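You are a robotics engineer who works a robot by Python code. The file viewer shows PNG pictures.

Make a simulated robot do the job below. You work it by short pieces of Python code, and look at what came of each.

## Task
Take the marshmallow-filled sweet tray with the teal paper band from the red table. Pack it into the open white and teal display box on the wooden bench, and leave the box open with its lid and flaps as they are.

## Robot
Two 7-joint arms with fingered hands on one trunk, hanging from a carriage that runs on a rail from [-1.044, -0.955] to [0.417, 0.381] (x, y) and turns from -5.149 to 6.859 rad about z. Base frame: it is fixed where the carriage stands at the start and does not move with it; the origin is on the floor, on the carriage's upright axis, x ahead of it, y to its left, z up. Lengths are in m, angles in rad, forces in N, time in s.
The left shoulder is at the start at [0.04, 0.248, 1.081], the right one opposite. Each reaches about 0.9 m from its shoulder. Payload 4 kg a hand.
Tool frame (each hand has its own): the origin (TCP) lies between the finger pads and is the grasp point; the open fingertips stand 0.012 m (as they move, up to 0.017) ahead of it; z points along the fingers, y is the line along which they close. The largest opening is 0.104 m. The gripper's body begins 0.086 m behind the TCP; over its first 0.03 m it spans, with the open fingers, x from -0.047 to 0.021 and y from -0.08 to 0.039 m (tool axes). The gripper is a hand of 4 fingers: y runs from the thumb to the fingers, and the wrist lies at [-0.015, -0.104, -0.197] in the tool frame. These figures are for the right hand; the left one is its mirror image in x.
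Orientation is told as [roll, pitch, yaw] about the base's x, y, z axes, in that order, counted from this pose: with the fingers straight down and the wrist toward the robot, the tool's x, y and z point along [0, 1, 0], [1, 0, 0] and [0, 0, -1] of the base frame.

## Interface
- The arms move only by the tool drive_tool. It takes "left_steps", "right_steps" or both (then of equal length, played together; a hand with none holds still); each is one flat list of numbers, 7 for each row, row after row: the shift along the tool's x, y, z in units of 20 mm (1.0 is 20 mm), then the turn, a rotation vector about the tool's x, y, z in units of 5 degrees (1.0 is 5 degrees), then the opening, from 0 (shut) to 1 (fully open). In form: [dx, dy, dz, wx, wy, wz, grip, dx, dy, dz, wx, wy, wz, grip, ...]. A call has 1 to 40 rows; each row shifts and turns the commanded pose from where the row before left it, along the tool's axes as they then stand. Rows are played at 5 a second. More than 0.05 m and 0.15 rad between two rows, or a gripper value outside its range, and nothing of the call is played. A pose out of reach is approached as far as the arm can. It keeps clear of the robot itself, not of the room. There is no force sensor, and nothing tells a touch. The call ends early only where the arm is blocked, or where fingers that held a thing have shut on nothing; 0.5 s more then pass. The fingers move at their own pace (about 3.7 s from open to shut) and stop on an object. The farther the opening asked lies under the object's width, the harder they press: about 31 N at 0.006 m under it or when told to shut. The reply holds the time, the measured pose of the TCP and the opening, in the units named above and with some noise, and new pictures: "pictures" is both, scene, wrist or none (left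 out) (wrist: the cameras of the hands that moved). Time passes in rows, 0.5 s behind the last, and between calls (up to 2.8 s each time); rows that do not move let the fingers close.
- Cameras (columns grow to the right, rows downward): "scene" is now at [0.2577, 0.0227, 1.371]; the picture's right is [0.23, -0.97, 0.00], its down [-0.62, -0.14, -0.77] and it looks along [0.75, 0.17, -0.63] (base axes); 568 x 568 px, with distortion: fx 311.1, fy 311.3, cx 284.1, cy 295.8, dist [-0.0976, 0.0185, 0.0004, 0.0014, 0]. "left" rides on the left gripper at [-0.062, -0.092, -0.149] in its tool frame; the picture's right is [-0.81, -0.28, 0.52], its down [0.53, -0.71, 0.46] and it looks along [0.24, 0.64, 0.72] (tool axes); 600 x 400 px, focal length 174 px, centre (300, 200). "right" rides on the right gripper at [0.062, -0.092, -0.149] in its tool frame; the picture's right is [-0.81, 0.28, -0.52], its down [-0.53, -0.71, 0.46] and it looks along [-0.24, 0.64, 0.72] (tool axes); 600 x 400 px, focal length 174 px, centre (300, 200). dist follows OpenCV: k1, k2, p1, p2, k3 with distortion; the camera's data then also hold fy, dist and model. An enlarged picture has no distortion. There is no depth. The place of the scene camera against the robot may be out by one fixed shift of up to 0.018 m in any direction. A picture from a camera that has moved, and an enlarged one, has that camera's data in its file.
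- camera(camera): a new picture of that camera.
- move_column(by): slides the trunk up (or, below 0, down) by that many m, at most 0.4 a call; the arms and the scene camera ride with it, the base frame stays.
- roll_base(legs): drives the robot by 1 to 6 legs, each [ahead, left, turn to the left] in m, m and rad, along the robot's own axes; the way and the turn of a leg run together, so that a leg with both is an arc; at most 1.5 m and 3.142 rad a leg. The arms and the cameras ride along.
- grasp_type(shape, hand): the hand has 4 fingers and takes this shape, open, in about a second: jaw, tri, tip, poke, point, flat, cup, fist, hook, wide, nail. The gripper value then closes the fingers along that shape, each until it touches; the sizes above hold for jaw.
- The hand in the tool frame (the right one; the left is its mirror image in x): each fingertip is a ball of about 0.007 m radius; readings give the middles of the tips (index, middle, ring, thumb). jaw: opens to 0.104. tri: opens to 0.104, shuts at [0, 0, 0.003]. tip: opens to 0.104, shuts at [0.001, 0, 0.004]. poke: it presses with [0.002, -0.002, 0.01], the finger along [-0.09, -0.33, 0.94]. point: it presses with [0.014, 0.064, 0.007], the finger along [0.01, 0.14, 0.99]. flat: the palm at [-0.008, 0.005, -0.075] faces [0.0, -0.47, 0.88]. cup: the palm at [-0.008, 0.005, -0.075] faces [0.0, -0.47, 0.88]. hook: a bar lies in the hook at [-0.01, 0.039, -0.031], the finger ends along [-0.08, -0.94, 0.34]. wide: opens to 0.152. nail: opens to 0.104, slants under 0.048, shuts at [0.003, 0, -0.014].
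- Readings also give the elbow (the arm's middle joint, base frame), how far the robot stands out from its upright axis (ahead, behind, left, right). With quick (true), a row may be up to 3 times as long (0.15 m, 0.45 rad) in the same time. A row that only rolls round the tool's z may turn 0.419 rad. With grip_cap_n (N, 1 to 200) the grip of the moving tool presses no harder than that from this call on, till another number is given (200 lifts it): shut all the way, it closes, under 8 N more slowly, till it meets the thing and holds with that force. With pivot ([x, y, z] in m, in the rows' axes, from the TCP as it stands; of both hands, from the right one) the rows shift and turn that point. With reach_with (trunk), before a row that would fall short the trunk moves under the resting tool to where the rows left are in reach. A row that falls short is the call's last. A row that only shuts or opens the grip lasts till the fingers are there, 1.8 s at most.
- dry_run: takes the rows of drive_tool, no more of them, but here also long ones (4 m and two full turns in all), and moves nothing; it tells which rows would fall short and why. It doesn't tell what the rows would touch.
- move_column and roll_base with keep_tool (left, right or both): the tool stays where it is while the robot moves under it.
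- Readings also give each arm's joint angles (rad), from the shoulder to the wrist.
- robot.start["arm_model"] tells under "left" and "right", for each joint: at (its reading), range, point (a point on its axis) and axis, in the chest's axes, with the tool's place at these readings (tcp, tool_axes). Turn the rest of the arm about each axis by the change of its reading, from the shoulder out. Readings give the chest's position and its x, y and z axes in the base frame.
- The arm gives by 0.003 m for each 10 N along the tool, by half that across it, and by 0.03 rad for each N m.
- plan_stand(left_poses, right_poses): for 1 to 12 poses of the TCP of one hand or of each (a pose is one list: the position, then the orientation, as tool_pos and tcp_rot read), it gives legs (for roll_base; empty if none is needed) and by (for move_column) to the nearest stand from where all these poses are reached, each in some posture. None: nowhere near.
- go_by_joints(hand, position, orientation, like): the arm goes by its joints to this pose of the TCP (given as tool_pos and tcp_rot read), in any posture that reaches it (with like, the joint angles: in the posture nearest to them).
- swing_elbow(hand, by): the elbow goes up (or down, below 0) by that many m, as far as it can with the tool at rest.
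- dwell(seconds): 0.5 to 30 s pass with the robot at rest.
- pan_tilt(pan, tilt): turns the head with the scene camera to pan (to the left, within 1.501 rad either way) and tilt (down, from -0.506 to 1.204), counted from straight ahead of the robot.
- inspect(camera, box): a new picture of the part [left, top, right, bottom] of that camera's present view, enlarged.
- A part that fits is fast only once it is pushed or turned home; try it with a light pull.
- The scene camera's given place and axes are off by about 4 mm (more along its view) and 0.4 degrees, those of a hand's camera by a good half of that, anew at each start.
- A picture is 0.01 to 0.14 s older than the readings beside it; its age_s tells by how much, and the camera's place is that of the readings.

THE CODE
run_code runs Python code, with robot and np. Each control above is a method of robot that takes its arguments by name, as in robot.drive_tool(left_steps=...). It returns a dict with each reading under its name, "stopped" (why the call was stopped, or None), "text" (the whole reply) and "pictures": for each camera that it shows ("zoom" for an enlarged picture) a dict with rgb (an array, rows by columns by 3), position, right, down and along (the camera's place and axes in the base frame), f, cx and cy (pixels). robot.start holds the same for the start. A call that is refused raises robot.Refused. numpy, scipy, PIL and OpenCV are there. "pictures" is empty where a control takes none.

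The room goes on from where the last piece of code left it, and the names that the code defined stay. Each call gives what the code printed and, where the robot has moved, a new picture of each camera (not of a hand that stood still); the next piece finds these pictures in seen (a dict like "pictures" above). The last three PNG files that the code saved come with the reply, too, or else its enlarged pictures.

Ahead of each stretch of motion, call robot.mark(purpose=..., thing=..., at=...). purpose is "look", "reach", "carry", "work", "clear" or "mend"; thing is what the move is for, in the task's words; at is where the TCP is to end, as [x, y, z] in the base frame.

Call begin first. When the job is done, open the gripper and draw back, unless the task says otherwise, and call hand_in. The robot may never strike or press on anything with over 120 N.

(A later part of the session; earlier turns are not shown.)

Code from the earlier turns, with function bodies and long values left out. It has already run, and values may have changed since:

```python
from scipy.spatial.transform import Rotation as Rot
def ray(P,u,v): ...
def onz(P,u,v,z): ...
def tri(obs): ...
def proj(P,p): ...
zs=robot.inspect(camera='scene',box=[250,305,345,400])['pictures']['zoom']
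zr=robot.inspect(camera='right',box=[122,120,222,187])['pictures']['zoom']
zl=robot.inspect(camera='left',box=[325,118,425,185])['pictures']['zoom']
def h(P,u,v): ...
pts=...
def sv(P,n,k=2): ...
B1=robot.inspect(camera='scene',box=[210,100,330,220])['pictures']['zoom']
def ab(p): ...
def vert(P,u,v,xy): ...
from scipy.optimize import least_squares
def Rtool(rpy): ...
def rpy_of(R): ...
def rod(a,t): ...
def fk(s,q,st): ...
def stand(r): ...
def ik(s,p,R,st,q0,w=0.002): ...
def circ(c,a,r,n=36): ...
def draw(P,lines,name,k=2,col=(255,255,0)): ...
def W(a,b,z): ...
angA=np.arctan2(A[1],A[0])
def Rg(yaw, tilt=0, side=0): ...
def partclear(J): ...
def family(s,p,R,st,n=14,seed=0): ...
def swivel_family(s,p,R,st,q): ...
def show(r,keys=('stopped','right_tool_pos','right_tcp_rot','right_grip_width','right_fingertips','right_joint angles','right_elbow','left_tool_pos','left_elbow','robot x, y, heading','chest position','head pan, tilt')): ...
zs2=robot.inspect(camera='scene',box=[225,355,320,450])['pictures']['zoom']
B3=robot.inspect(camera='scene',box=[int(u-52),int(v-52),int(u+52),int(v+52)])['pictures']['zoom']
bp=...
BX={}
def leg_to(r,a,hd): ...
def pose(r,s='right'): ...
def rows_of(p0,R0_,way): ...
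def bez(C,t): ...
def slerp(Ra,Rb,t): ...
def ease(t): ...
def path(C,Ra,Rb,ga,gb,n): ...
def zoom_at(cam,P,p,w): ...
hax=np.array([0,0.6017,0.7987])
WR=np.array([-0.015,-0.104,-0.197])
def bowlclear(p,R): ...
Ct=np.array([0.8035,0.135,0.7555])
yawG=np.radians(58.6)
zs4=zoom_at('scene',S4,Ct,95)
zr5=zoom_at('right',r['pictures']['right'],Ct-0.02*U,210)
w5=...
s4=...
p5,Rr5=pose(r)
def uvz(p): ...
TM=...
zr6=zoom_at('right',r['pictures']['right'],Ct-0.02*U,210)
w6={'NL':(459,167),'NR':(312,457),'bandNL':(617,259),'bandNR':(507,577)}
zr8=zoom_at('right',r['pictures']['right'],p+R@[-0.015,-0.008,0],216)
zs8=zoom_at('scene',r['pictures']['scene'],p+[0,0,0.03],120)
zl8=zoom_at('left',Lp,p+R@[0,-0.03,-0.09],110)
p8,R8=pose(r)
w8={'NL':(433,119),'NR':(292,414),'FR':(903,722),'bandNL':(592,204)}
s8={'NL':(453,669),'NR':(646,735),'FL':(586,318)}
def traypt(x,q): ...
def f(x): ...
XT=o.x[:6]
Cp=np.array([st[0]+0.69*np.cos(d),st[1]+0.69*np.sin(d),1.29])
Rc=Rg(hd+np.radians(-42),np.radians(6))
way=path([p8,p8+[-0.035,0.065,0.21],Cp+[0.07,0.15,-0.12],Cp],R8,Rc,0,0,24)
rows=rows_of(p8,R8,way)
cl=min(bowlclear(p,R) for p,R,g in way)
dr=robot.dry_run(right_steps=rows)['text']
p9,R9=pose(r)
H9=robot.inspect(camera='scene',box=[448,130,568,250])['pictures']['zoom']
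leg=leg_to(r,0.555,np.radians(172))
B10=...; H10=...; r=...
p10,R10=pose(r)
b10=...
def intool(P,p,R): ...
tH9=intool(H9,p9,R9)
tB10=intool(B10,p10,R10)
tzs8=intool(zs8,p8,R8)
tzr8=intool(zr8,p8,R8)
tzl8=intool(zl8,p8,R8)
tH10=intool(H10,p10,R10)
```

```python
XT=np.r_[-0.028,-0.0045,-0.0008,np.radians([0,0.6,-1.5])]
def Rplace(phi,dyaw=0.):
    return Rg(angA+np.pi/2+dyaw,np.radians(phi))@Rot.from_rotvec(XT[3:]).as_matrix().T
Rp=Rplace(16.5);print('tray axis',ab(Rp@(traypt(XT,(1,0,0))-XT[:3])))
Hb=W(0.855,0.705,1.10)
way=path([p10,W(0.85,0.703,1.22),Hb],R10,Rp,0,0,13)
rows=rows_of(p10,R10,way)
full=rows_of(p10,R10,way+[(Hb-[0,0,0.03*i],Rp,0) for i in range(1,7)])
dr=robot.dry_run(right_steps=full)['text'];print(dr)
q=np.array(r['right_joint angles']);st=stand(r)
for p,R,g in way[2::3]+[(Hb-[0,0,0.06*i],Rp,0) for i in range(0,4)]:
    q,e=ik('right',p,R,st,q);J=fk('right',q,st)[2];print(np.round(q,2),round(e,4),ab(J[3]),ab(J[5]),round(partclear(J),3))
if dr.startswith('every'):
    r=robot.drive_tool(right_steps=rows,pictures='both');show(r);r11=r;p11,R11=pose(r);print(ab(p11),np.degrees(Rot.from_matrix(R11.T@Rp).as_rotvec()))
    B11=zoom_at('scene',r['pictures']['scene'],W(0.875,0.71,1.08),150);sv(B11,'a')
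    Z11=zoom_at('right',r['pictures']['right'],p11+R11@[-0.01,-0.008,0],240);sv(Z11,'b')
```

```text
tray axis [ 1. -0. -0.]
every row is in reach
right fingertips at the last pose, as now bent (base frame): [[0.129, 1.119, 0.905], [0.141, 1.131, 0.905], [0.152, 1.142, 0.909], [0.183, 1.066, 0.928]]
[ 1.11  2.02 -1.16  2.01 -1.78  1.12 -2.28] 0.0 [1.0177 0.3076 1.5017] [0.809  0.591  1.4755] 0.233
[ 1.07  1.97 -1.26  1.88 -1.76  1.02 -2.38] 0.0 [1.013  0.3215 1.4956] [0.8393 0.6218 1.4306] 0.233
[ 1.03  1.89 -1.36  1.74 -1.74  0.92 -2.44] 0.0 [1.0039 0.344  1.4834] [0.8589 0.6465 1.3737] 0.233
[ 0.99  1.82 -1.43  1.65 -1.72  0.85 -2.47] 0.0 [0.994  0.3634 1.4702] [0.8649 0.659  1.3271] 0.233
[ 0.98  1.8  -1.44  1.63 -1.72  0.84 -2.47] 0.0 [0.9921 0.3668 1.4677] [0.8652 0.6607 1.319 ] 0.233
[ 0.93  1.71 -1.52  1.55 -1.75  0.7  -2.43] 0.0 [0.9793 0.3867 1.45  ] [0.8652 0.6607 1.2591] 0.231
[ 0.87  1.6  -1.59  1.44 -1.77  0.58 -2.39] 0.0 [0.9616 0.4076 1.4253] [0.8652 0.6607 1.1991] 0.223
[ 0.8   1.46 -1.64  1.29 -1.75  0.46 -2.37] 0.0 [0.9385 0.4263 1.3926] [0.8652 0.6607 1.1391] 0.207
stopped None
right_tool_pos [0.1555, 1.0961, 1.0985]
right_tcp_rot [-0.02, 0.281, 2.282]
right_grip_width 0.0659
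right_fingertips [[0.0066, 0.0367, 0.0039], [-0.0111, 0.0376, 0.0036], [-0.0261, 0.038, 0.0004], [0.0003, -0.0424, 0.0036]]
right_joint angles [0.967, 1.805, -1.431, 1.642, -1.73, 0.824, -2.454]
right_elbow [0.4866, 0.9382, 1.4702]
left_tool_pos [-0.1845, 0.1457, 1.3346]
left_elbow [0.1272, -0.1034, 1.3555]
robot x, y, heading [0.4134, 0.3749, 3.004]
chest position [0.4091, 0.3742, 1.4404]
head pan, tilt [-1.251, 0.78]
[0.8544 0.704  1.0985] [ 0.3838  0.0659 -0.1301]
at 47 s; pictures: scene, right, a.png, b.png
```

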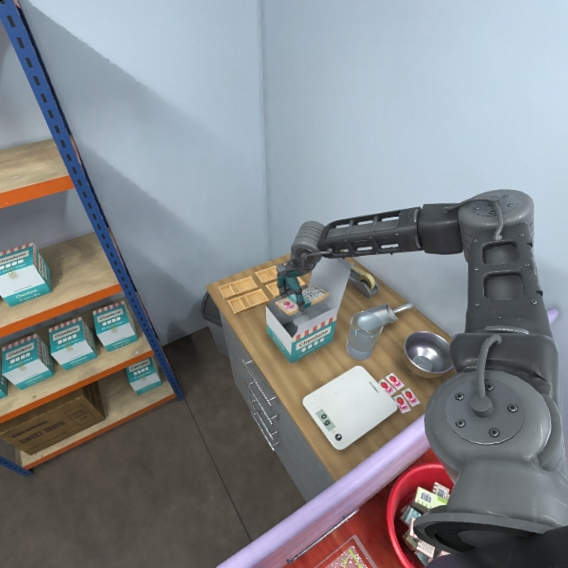

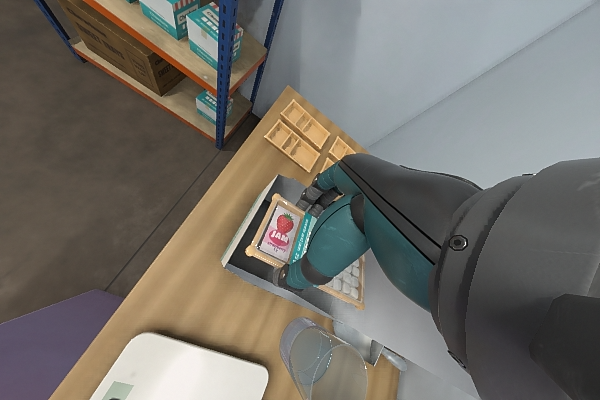

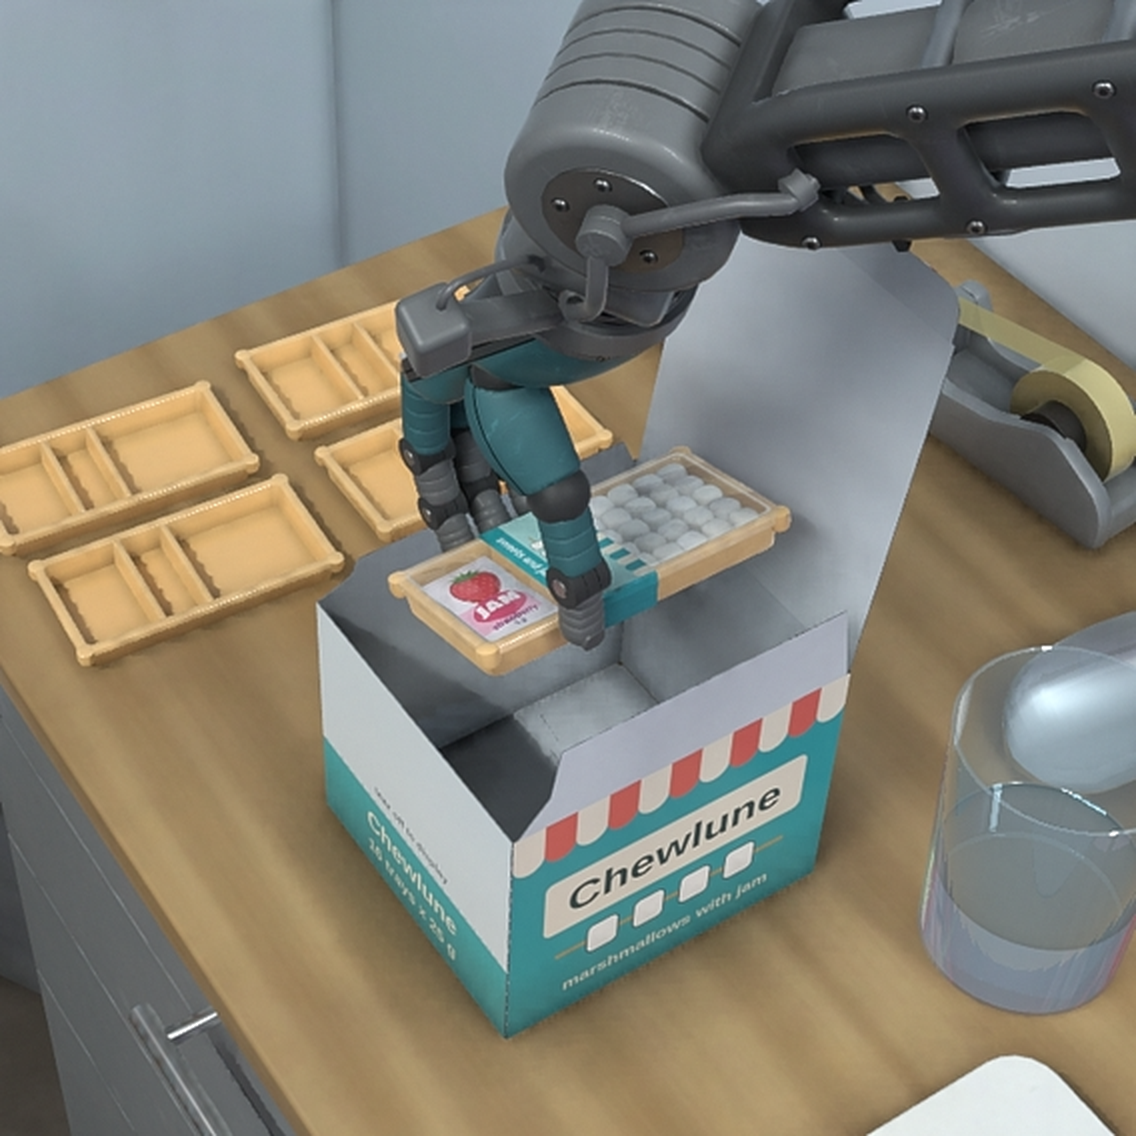

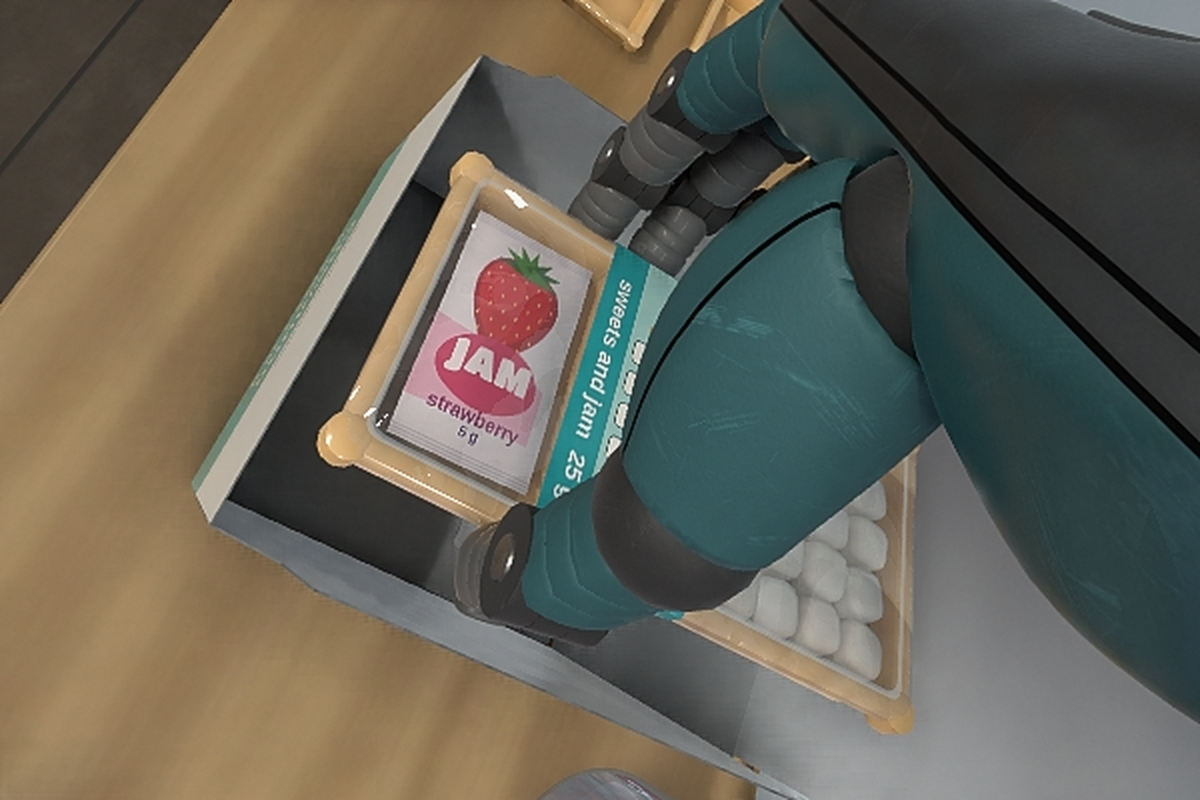

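```python
BM={'FL':(-.0797,.0722,0),'FR':(-.0797,-.0722,0),'BR':(.0797,-.0722,0),'BL':(.0797,.0722,0),'lfF':(-.059,.0722,.0142),'rfF':(-.059,-.0722,.04),'rfB':(.072,-.0722,.04),'footFR':(-.0797,-.0722,-.131),'footBR':(.0797,-.0722,-.131),'footFL':(-.0797,.0722,-.131)}
z11={'FL':(483,55),'FR':(210,524),'lfF':(557,75),'BR':(735,756),'rfF':(318,591),'footFR':(193,487)}
b11={'FL':(316,603),'FR':(513,842),'BR':(849,673),'rfF':(560,752),'rfB':(846,611),'footFR':(504,1039),'footBR':(813,872),'footFL':(327,804)}
def boxpt(x,q): return W(*x[:3])+rod([0,0,1],angA+x[3])@np.array(q)
for P,ob in ((Z11,z11),(B11,b11)):
    o=least_squares(lambda x:np.concatenate([proj(P,boxpt(x,BM[k]))-np.array(h(P,*ob[k])[1:]) for k in ob]),[0.884,0.714,1.033,0]);print(o.x,np.round(o.fun,1))
tz={'NL':(473,168),'NR':(347,434),'FR':(895,714),'bandNL':(616,243)}
tb={'NL':(400,578),'NR':(488,652),'FR':(781,514),'FL':(683,452)}
# joint fit: box pose, box scale, tray in hand, scene camera shift/turn, hand camera shift/turn
def adj(P,d,w):
    Q=dict(P);M=np.array([P['right'],P['down'],P['along']]).T;Q['position']=np.array(P['position'])+M@d
    M=M@Rot.from_rotvec(w).as_matrix();Q['right'],Q['down'],Q['along']=M.T;return Q
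tb10={'NL':(233,260),'NR':(342,371),'FR':(726,219),'FL':(606,127)}
def f(x):
    e=[];sc=1+x[4];xt=x[5:11]
    S=lambda P:adj(P,x[11:14],x[14:17]);Wc=lambda P:adj(P,x[17:20],x[20:23])
    for P,ob,w in ((Wc(Z11),z11,1),(S(B11),b11,1),(S(B3),{k:bp[k][1] for k in BM if k in bp},.5),(S(B1),{k:bp[k][0] for k in BM if k in bp},.5)):
        e+=[w*(proj(P,boxpt(x,sc*np.array(BM[k])))-np.array(h(P,*ob[k])[1:])) for k in ob]
    for P,ob,p,R,w in ((Wc(Z11),tz,p11,R11,1),(S(B11),tb,p11,R11,1),(S(B10),tb10,p10,R10,.5),(S(zs8),s8,p8,R8,.5)):
        e+=[w*(proj(P,p+R@traypt(xt,TM[k]))-np.array(h(P,*ob[k])[1:])) for k in ob]
    e+=[x[11:14]/0.008,x[14:17]/0.007,x[17:20]/0.0015,x[20:23]/0.004]
    return np.concatenate(e)
o=least_squares(f,np.r_[0.884,0.714,1.033,0,0,XT,np.zeros(12)]);x=o.x
print('box',x[:5],'tray',x[5:8],np.degrees(x[8:11]),'scene',x[11:14],np.degrees(x[14:17]),'wrist',x[17:20],np.degrees(x[20:23]),'rms',np.sqrt(np.mean(o.fun**2)))
XB=x[:4].copy();XJ=x.copy()
for k in('NL','NR','FR','FL'):print(k,ab(p11+R11@traypt(x[5:11],TM[k])))
```

```text
[ 0.8935  0.7143  1.0327 -0.0003] [-0.4 -0.5  0.5  0.8  0.2  0.4 -0.1  0.2  0.3 -0.4 -1.  -0.7]
[ 0.8828  0.7127  1.034  -0.0013] [ 0.4 -0.1 -1.2  0.6 -0.2 -0.6  0.2 -0.8 -0.4 -0.5  0.6  0.7 -0.1  0.5
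  1.   0.4]
box [ 0.8913  0.7068  1.0285 -0.0045  0.0072] tray [-0.0269 -0.0126  0.0028] [-0.9372  0.4852 -0.8419] scene [ 0.0032  0.0043 -0.0018] [-0.0021  0.3898  0.0451] wrist [-0.0044  0.0049 -0.0022] [-0.141  -0.3537  0.2661] rms 0.9344280454233912
NL [0.8165 0.7218 1.091 ]
NR [0.8156 0.6607 1.1076]
FR [0.9456 0.6591 1.1085]
FL [0.9465 0.7203 1.0919]
at 47 s; pictures: none, as the robot has not moved
```

```python
OBS=[] # (cam, stop, picture, kind, key, uv, sigma)
for k,v in pts.items():
    if k in TM:
        for c,s_,P,uv in zip(('s','r','l'),(0,0,100),(zs,zr,zl),v):
            if uv: OBS.append((c,s_,P,'t0',k,uv,1.5))
for k,uv in zip(('NL','NR','FR','FL'),[(247,644),(412,772),(690,444),(529,332)]): OBS.append(('s',2,zs2,'t0',k,uv,1.5))
for c,s_,P,kind,ob in (('s',4,zs4,'t0',s4),('r',5,zr5,'t0',w5),('r',6,zr6,'t0',w6),('r',8,zr8,'th',w8),('s',8,zs8,'th',s8),('s',10,B10,'th',tb10),('s',11,B11,'th',tb),('r',11,Z11,'th',tz),
    ('s',9,H9,'th',{'NL':(231,714),'NR':(288,903),'FR':(905,975),'FL':(806,785)})):
    OBS+=[(c,s_,P,kind,k,uv,1.5) for k,uv in ob.items() if k in TM]
for c,s_,P,ob in (('s',1,B1,{k:v[0] for k,v in bp.items()}),('s',3,B3,{k:v[1] for k,v in bp.items()}),('s',11,B11,b11),('r',11,Z11,z11)):
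    OBS+=[(c,s_,P,'box',k,uv,1.) for k,uv in ob.items() if k in BM]
OBS+=[('r',5,zr5,'fix',(0.0062,0.0509,0.0038),(748,126),2),('r',5,zr5,'fix',(-0.011,0.0523,0.0040),(810,165),2)]
HF={'iPIP':[('s',9,H9,(401,545)),('s',10,B10,(259,101)),('s',8,zs8,(425,557)),('r',11,Z11,(668,85)),('s',11,B11,(407,459))],
'iDIP':[('s',9,H9,(346,647)),('s',10,B10,(276,178)),('r',11,Z11,(609,154)),('s',11,B11,(425,514))],
'tIP':[('s',9,H9,(489,876)),('s',10,B10,(441,301)),('r',8,zr8,(463,552)),('s',8,zs8,(713,654)),('r',11,Z11,(504,555)),('s',11,B11,(560,588))]}
for i,(k,v) in enumerate(HF.items()): OBS+=[(c,s_,P,'hf',i,uv,1.5) for c,s_,P,uv in v]
TP={0:pose(robot.start),100:pose(robot.start,'left'),5:(p5,Rr5),6:(np.array([0.7807,0.1473,0.7525]),Rtool([0,0.003,1.021])),8:(p8,R8),9:(p9,R9),10:(p10,R10),11:(p11,R11)}
SG={0:0,1:1,2:2,3:3,4:4,8:4,9:4,10:5,11:5}
def bundle():
    ks=list(TP);n0=48;n1=n0+6*len(ks)
    def f(x):
        e=[]
        def tp(s_):
            i=n0+6*ks.index(s_);p,R=TP[s_];return p+x[i:i+3],R@Rot.from_rotvec(x[i+3:i+6]).as_matrix()
        cache={}
        for c,s_,P,kind,k,uv,sg in OBS:
            if id(P) not in cache:
                j={'s':11,'r':17,'l':23}[c];Q=adj(P,x[j:j+3],x[j+3:j+6])
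                if c=='s':
                    i=n1+6*SG.get(s_,5);Q=adj(Q,x[i:i+3],x[i+3:i+6]);Q['position']=Q['position']+x[45:48]
                else:
                    Q=intool(Q,*TP[s_]);p,R=tp(s_);Q['position']=p+R@Q['position']
                    for a_ in('right','down','along'):Q[a_]=R@Q[a_]
                cache[id(P)]=Q
            Q=cache[id(P)]
            if kind=='box': w=boxpt(x,(1+x[4])*np.array(BM[k]))
            elif kind=='t0': w=x[29:32]+rod([0,0,1],x[32]-np.pi/2)@np.array(TM[k])*(1+x[33])
            else:
                p,R=tp(s_);w=p+R@(traypt(x[5:11],np.array(TM[k])*(1+x[33])) if kind=='th' else np.array(k) if kind=='fix' else x[36+3*k:39+3*k])
            e.append((proj(Q,w)-np.array(h(P,*uv)[1:]))/sg)
        e+=[x[11:14]/0.004,x[14:17]/0.006,x[17:20]/0.002,x[20:23]/0.004,x[23:26]/0.002,x[26:29]/0.004,x[45:48]/0.007,x[34:36],x[n0:n1]/np.tile([.0007]*3+[.003]*3,len(ks)),x[n1:]/np.tile([.0006]*3+[.001]*3,6)]
        return np.concatenate(e)
    x0=np.zeros(n1+36);x0[:3]=[0.89,0.713,1.032];x0[5:11]=XT;x0[29:32]=Ct;x0[32]=yawG;x0[36:45]=[.018,.045,-.04,.019,.04,-.02,.011,-.05,-.024]
    o=least_squares(f,x0,x_scale=0.003);x=o.x;sd=np.sqrt(np.diag(np.linalg.inv(o.jac.T@o.jac)))
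    print('box',x[:5],sd[:5]);print('tray',x[5:8],np.degrees(x[8:11]),'scale',x[33],'t0',x[29:32]);print('scene',x[11:14],np.degrees(x[14:17]),x[45:48]);print('wrist',x[17:20],np.degrees(x[20:23]));print('hf',x[36:45],'rms',np.sqrt(np.mean(o.fun**2)),'last tool',x[n1-6:n1])
    return x
xb=bundle()
```

```text
box [ 0.8938  0.7158  1.0297 -0.0024  0.0023] [0.0009 0.001  0.0014 0.0026 0.0026]
tray [-0.0288 -0.0034  0.0001] [-1.0414  0.2408 -1.2223] scale -0.0022796202135435687 t0 [0.8047 0.1337 0.7541]
scene [-0.     -0.0009  0.0014] [-0.0502  0.383  -0.0746] [-0.0006  0.0073 -0.0027]
wrist [ 0.0001 -0.0008  0.0018] [-0.0369  0.0117 -0.0908]
hf [ 0.0163  0.0421 -0.0386  0.0135  0.0421 -0.0124  0.0097 -0.0492 -0.0212] rms 0.5749413391567461 last tool [-0.0002 -0.     -0.0003 -0.0002  0.0034  0.001 ]
at 47 s; pictures: none, as the robot has not moved
```

```python
XT=xb[5:11].copy();XT[3]=0;XB=xb[:4].copy()
Rp=Rplace(16.5,XB[3]);XT=xb[5:11].copy()
TC=np.array([traypt(XT,(u,v,z)) for u in(-.0693,.0693) for v in(-.036,.036) for z in (0,-.005)]+[traypt(XT,(u,v,-.0147)) for u in(-.064,.064) for v in(-.031,.031)])
FP=np.array([[-0.011,0.064,-0.037],[-0.011,0.058,-0.014],[0.02,0.05,-0.037],[-0.04,0.055,-0.037],[-0.015,0.048,-0.07],[0,-0.059,-0.022],[0,-0.053,0.008],[-0.047,0,-0.1],[0.024,0,-0.1]])
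balls=np.array(r['right_fingertips'])
def rel(Pt,R): return np.array([ab(R@q) for q in Pt])
t=rel(TC,Rp);fp=rel(FP,Rp);print('tray',t.min(0),t.max(0));print('hand',fp.min(0),fp.max(0));print('balls',rel(balls,Rp)[:,2]-0.007)
zf=0.9005-t[:,2].min()
FL_=np.vstack([circ(WR+hax*d,hax,0.034) for d in np.linspace(0.03,0.085,40)]);fl=rel(FL_,Rp);fl=fl[fl[:,2]+zf<1.072];print('flange',fl.min(0),'zf',zf)
ta=XB[0]-(t[:,0].min()+t[:,0].max())/2;tb_=XB[1]-0.0005-(fp[:,1].max()+min(fl[:,1].min(),fp[:,1].min()))/2;print(ta,tb_)
Mid=W(ta,tb_,0.985)
way=path([p11,W(ta,tb_,1.085),W(ta,tb_,1.07),W(ta,tb_,1.04),Mid],R11,Rp,0,0,12)
way=[(p,slerp(R11,Rp,min(1,(i+1)/4)),g) for i,(p,R,g) in enumerate(way)]
print(np.array([ab(p) for p,R,g in way]))
robot.mark(purpose='carry',thing='sweet tray with the teal paper band',at=[float(x) for x in W(ta,tb_,zf)])
r=robot.drive_tool(right_steps=rows_of(p11,R11,way),pictures='both');show(r);r12=r;p12,R12=pose(r);print(ab(p12),np.degrees(Rot.from_matrix(R12.T@Rp).as_rotvec()))
B12=zoom_at('scene',r['pictures']['scene'],W(0.875,0.71,1.08),150);sv(B12,'a')
Z12=robot.inspect(camera='right',box=[100,130,430,350])['pictures']['zoom'];sv(Z12,'b')
```

```text
tray [-0.0406 -0.0401 -0.0213] [0.0981 0.0309 0.0108]
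hand [-0.0243 -0.0531 -0.0029] [0.0466 0.0716 0.0964]
balls [-0.0212 -0.021  -0.0179  0.0016]
flange [-0.0208 -0.0545  0.127 ] zf 0.9217865515413244
0.8650874779749576 0.7067422326204942
[[0.856  0.7044 1.0964]
 [0.8582 0.7049 1.0928]
 [0.8604 0.7055 1.0879]
 [0.8622 0.706  1.0814]
 [0.8636 0.7064 1.0731]
 [0.8644 0.7066 1.0627]
 [0.8648 0.7067 1.0502]
 [0.865  0.7067 1.036 ]
 [0.8651 0.7067 1.0207]
 [0.8651 0.7067 1.0059]
 [0.8651 0.7067 0.9933]
 [0.8651 0.7067 0.985 ]]
stopped None
right_tool_pos [0.1626, 1.106, 0.9862]
right_tcp_rot [-0.009, 0.296, 2.291]
right_grip_width 0.0662
right_fingertips [[0.0055, 0.0371, 0.0047], [-0.0111, 0.0376, 0.0036], [-0.0261, 0.038, 0.0004], [0.0003, -0.0424, 0.0036]]
right_joint angles [0.838, 1.616, -1.562, 1.421, -1.693, 0.569, -2.473]
right_elbow [0.4367, 0.9473, 1.4299]
left_tool_pos [-0.1845, 0.1457, 1.3345]
left_elbow [0.1272, -0.1034, 1.3555]
robot x, y, heading [0.4134, 0.3749, 3.004]
chest position [0.4091, 0.3742, 1.4404]
head pan, tilt [-1.251, 0.78]
[0.8664 0.7065 0.9862] [-0.4637 -0.0189  0.2315]
at 49 s; pictures: scene, right, a.png, b.png
```

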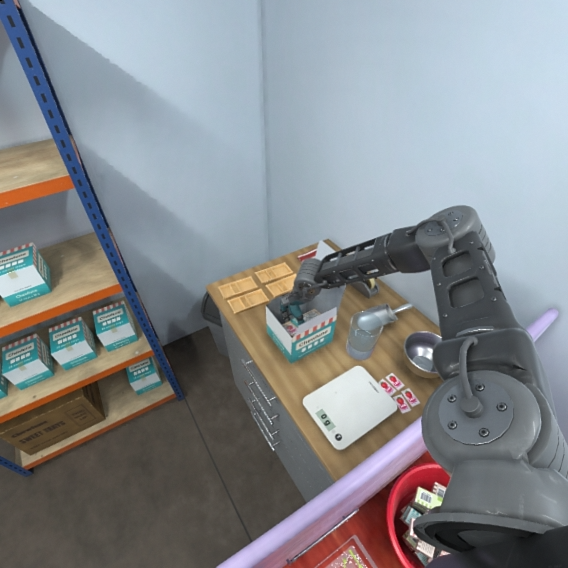

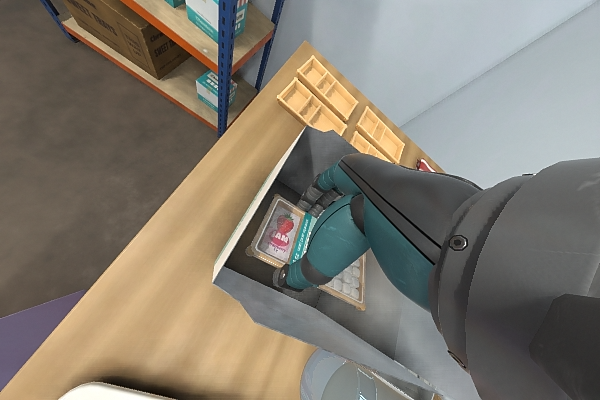

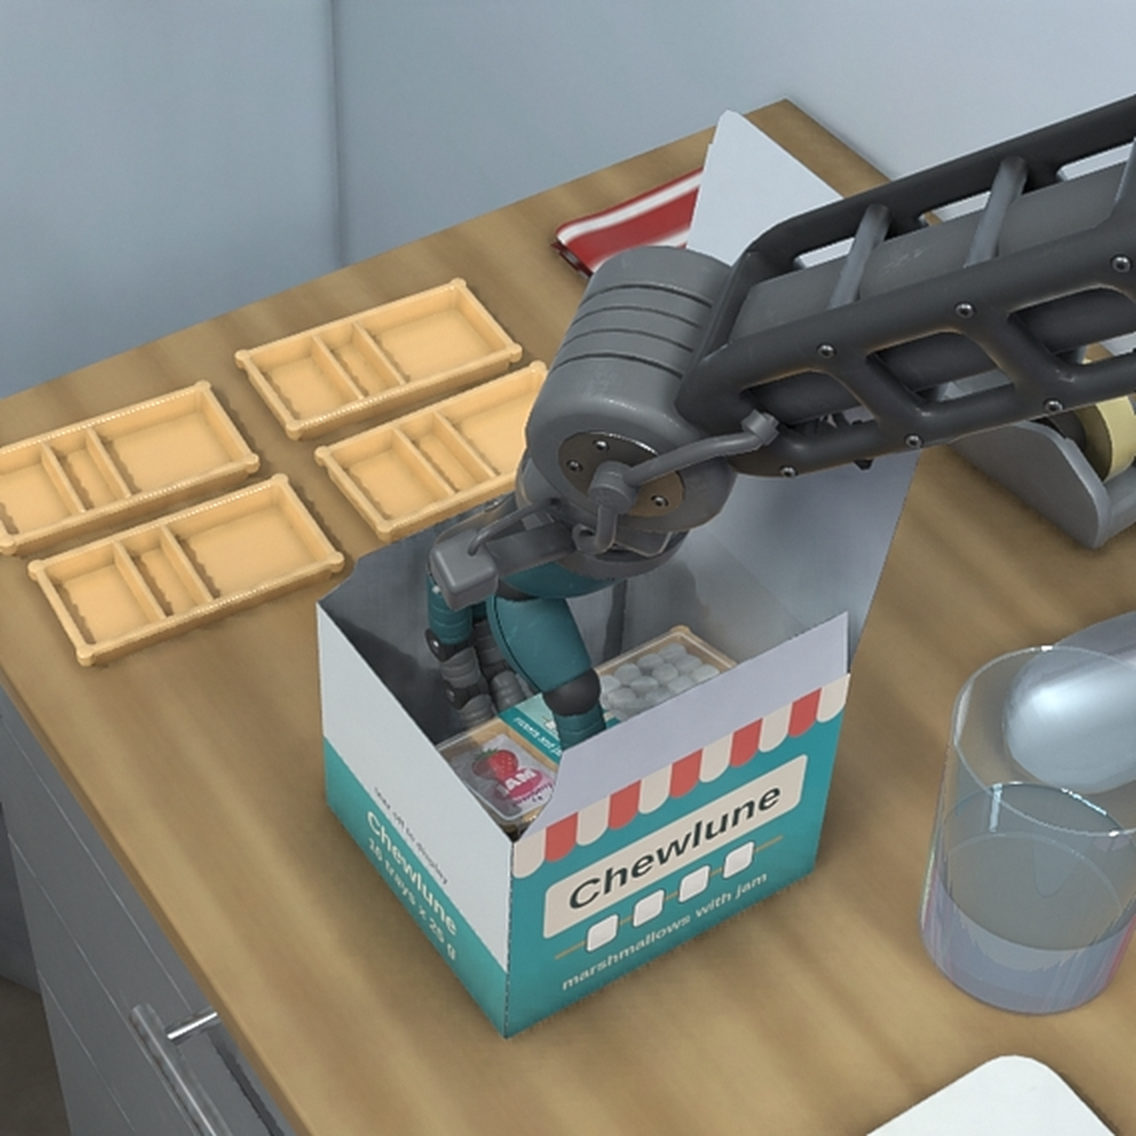

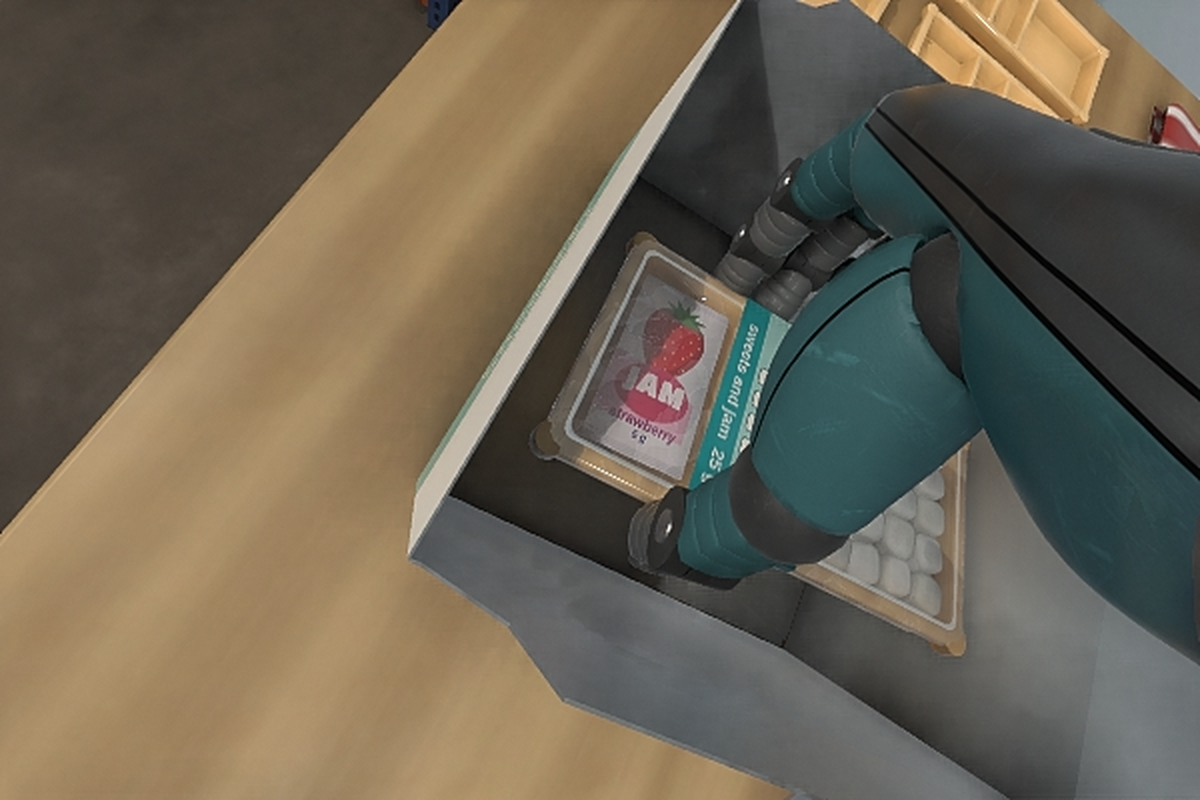

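```python
Z12b=robot.inspect(camera='right',box=[150,110,570,390])['pictures']['zoom']
z12={'FR':(408,556),'rfF':(563,701),'footFR':(416,485)}
TP[12]=(p12,R12)
OBS+=[('r',12,Z12,'box',k,uv,1.) for k,uv in z12.items()]+[('r',12,Z12,'box','footBR',(783,648),2.)]
xb=bundle()
Q=adj(Z12b,xb[17:20],xb[20:23])
top=[boxpt(xb,BM[k]) for k in('FL','FR','BR','BL','FL')]
L=[top,[q-[0,0,0.13] for q in top],[boxpt(xb,BM[k]) for k in('rfF','rfB')],[boxpt(xb,BM['lfF'])]]+[[p12+R12@traypt(XT,TM[k])] for k in('NL','NR','FR')]
draw(Q,L,'a')
```

```text
box [ 0.8938  0.7162  1.029  -0.0023  0.0031] [0.0008 0.0008 0.0013 0.0025 0.0025]
tray [-0.0288 -0.0034  0.0002] [-1.0481  0.2608 -1.2391] scale -0.0023455086217552745 t0 [0.8047 0.1337 0.754 ]
scene [ 0.     -0.0009  0.0015] [-0.063   0.3621 -0.0751] [-0.0006  0.0071 -0.0027]
wrist [ 0.0002 -0.0007  0.0018] [-0.0011 -0.03   -0.0805]
hf [ 0.0163  0.0422 -0.0385  0.0134  0.0422 -0.0122  0.0097 -0.0492 -0.0211] rms 0.5841049742034584 last tool [ 0.0005 -0.0001  0.0004  0.0001  0.0013 -0.0009]
at 49 s; pictures: a.png
```

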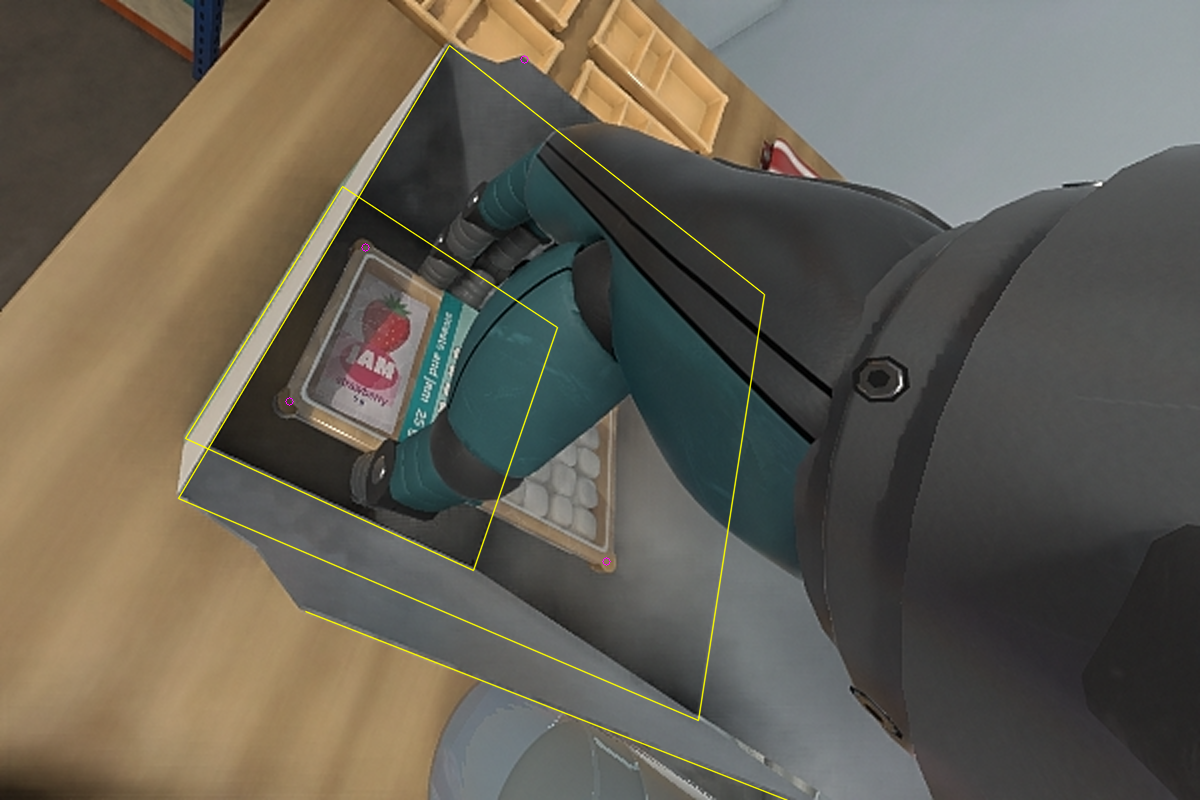

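```python
Dn=W(0.8658,0.7068,0.9215)
way=path([p12,Dn],R12,R12,0,0,10)
r=robot.drive_tool(right_steps=rows_of(p12,R12,way),pictures='both');show(r);r13=r;p13,R13=pose(r);print(ab(p13),np.degrees(Rot.from_matrix(R13.T@Rp).as_rotvec()))
B13=zoom_at('scene',r['pictures']['scene'],W(0.875,0.71,1.08),150);sv(B13,'a')
Z13=robot.inspect(camera='right',box=[100,130,430,350])['pictures']['zoom'];sv(Z13,'b')
```

```text
stopped None
right_tool_pos [0.1618, 1.1061, 0.9218]
right_tcp_rot [-0.009, 0.296, 2.291]
right_grip_width 0.0626
right_fingertips [[0.0061, 0.0369, 0.0039], [-0.0111, 0.0376, 0.0036], [-0.0261, 0.038, 0.0004], [0.0002, -0.0436, 0.0032]]
right_joint angles [0.759, 1.468, -1.602, 1.257, -1.662, 0.45, -2.477]
right_elbow [0.4075, 0.9479, 1.3959]
left_tool_pos [-0.1842, 0.1458, 1.336]
left_elbow [0.1272, -0.1034, 1.3555]
robot x, y, heading [0.4134, 0.3749, 3.004]
chest position [0.4091, 0.3742, 1.4404]
head pan, tilt [-1.251, 0.78]
[0.8658 0.7071 0.9218] [-0.4637 -0.0189  0.2315]
at 52 s; pictures: scene, right, a.png, b.png
```

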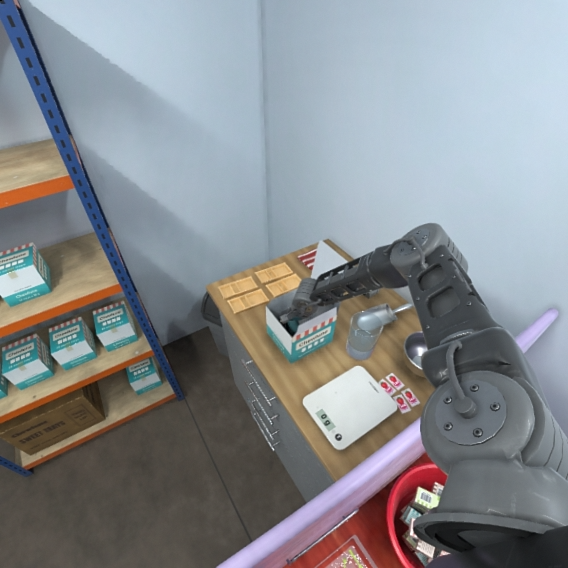

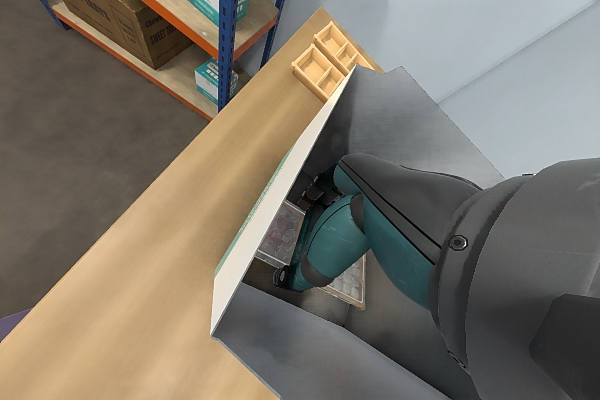

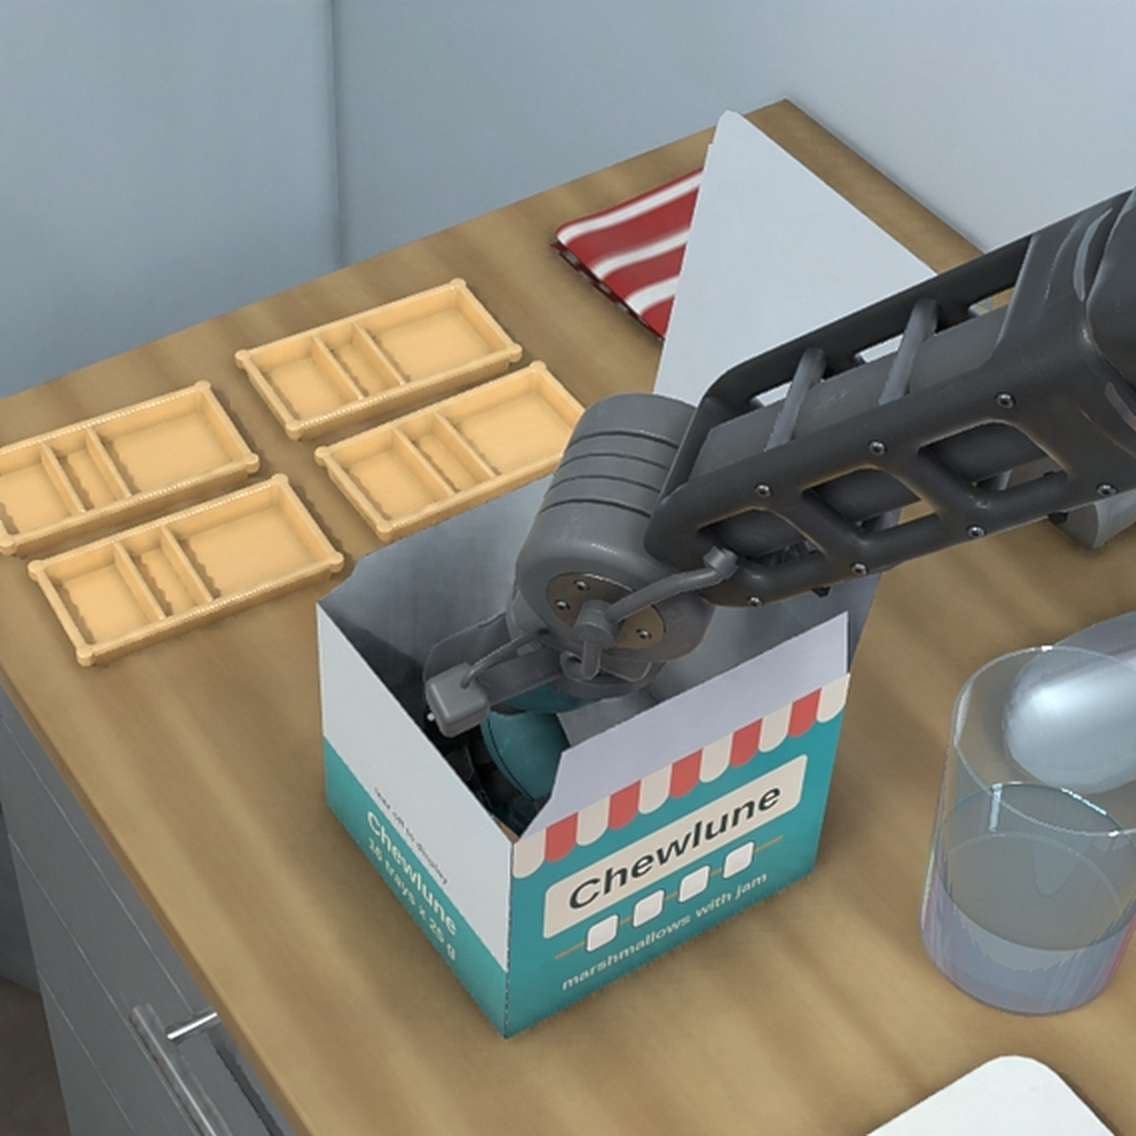

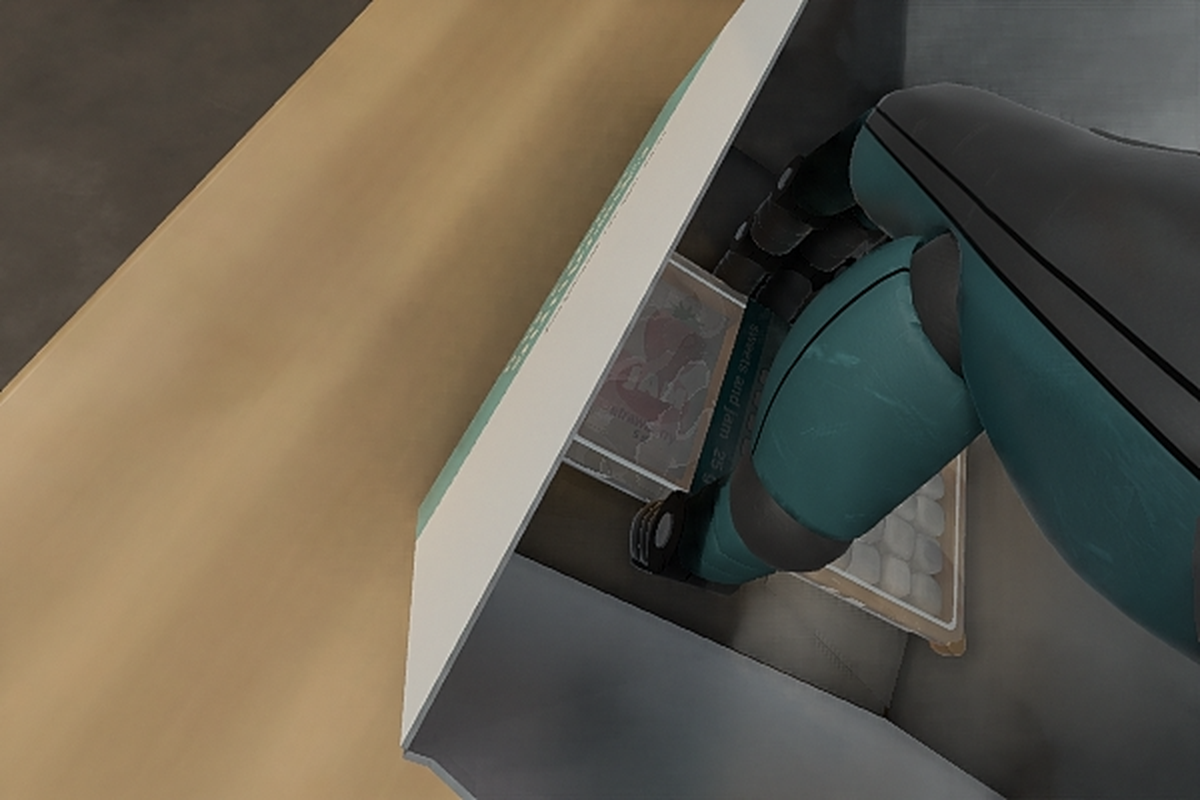

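```python
robot.mark(purpose='clear',thing='sweet tray with the teal paper band',at=[float(x) for x in W(0.80,0.66,1.22)])
r=robot.drive_tool(right_steps=[0,0,0,0,0,0,0.73],pictures='both');show(r);r14=r;p14,R14=pose(r);print(ab(p14))
B14=zoom_at('scene',r['pictures']['scene'],W(0.875,0.71,1.08),150);sv(B14,'a')
Z14=robot.inspect(camera='right',box=[190,160,430,340])['pictures']['zoom']
Q=dict(Z14);Q['rgb']=(255*(Z14['rgb']/255.)**0.55).astype(np.uint8);sv(Q,'b')
```

```text
stopped None
right_tool_pos [0.1616, 1.1059, 0.9217]
right_tcp_rot [-0.009, 0.296, 2.293]
right_grip_width 0.0752
right_fingertips [[0.0056, 0.0444, 0.0032], [-0.0113, 0.0451, 0.0043], [-0.0268, 0.0448, -0.0003], [0.0007, -0.0472, 0.0024]]
right_joint angles [0.759, 1.466, -1.602, 1.257, -1.663, 0.45, -2.475]
right_elbow [0.4075, 0.9479, 1.3959]
left_tool_pos [-0.1843, 0.1458, 1.336]
left_elbow [0.1272, -0.1034, 1.3555]
robot x, y, heading [0.4134, 0.3749, 3.004]
chest position [0.4091, 0.3742, 1.4404]
head pan, tilt [-1.251, 0.78]
[0.8656 0.7071 0.9217]
at 53 s; pictures: scene, right, a.png, b.png
```

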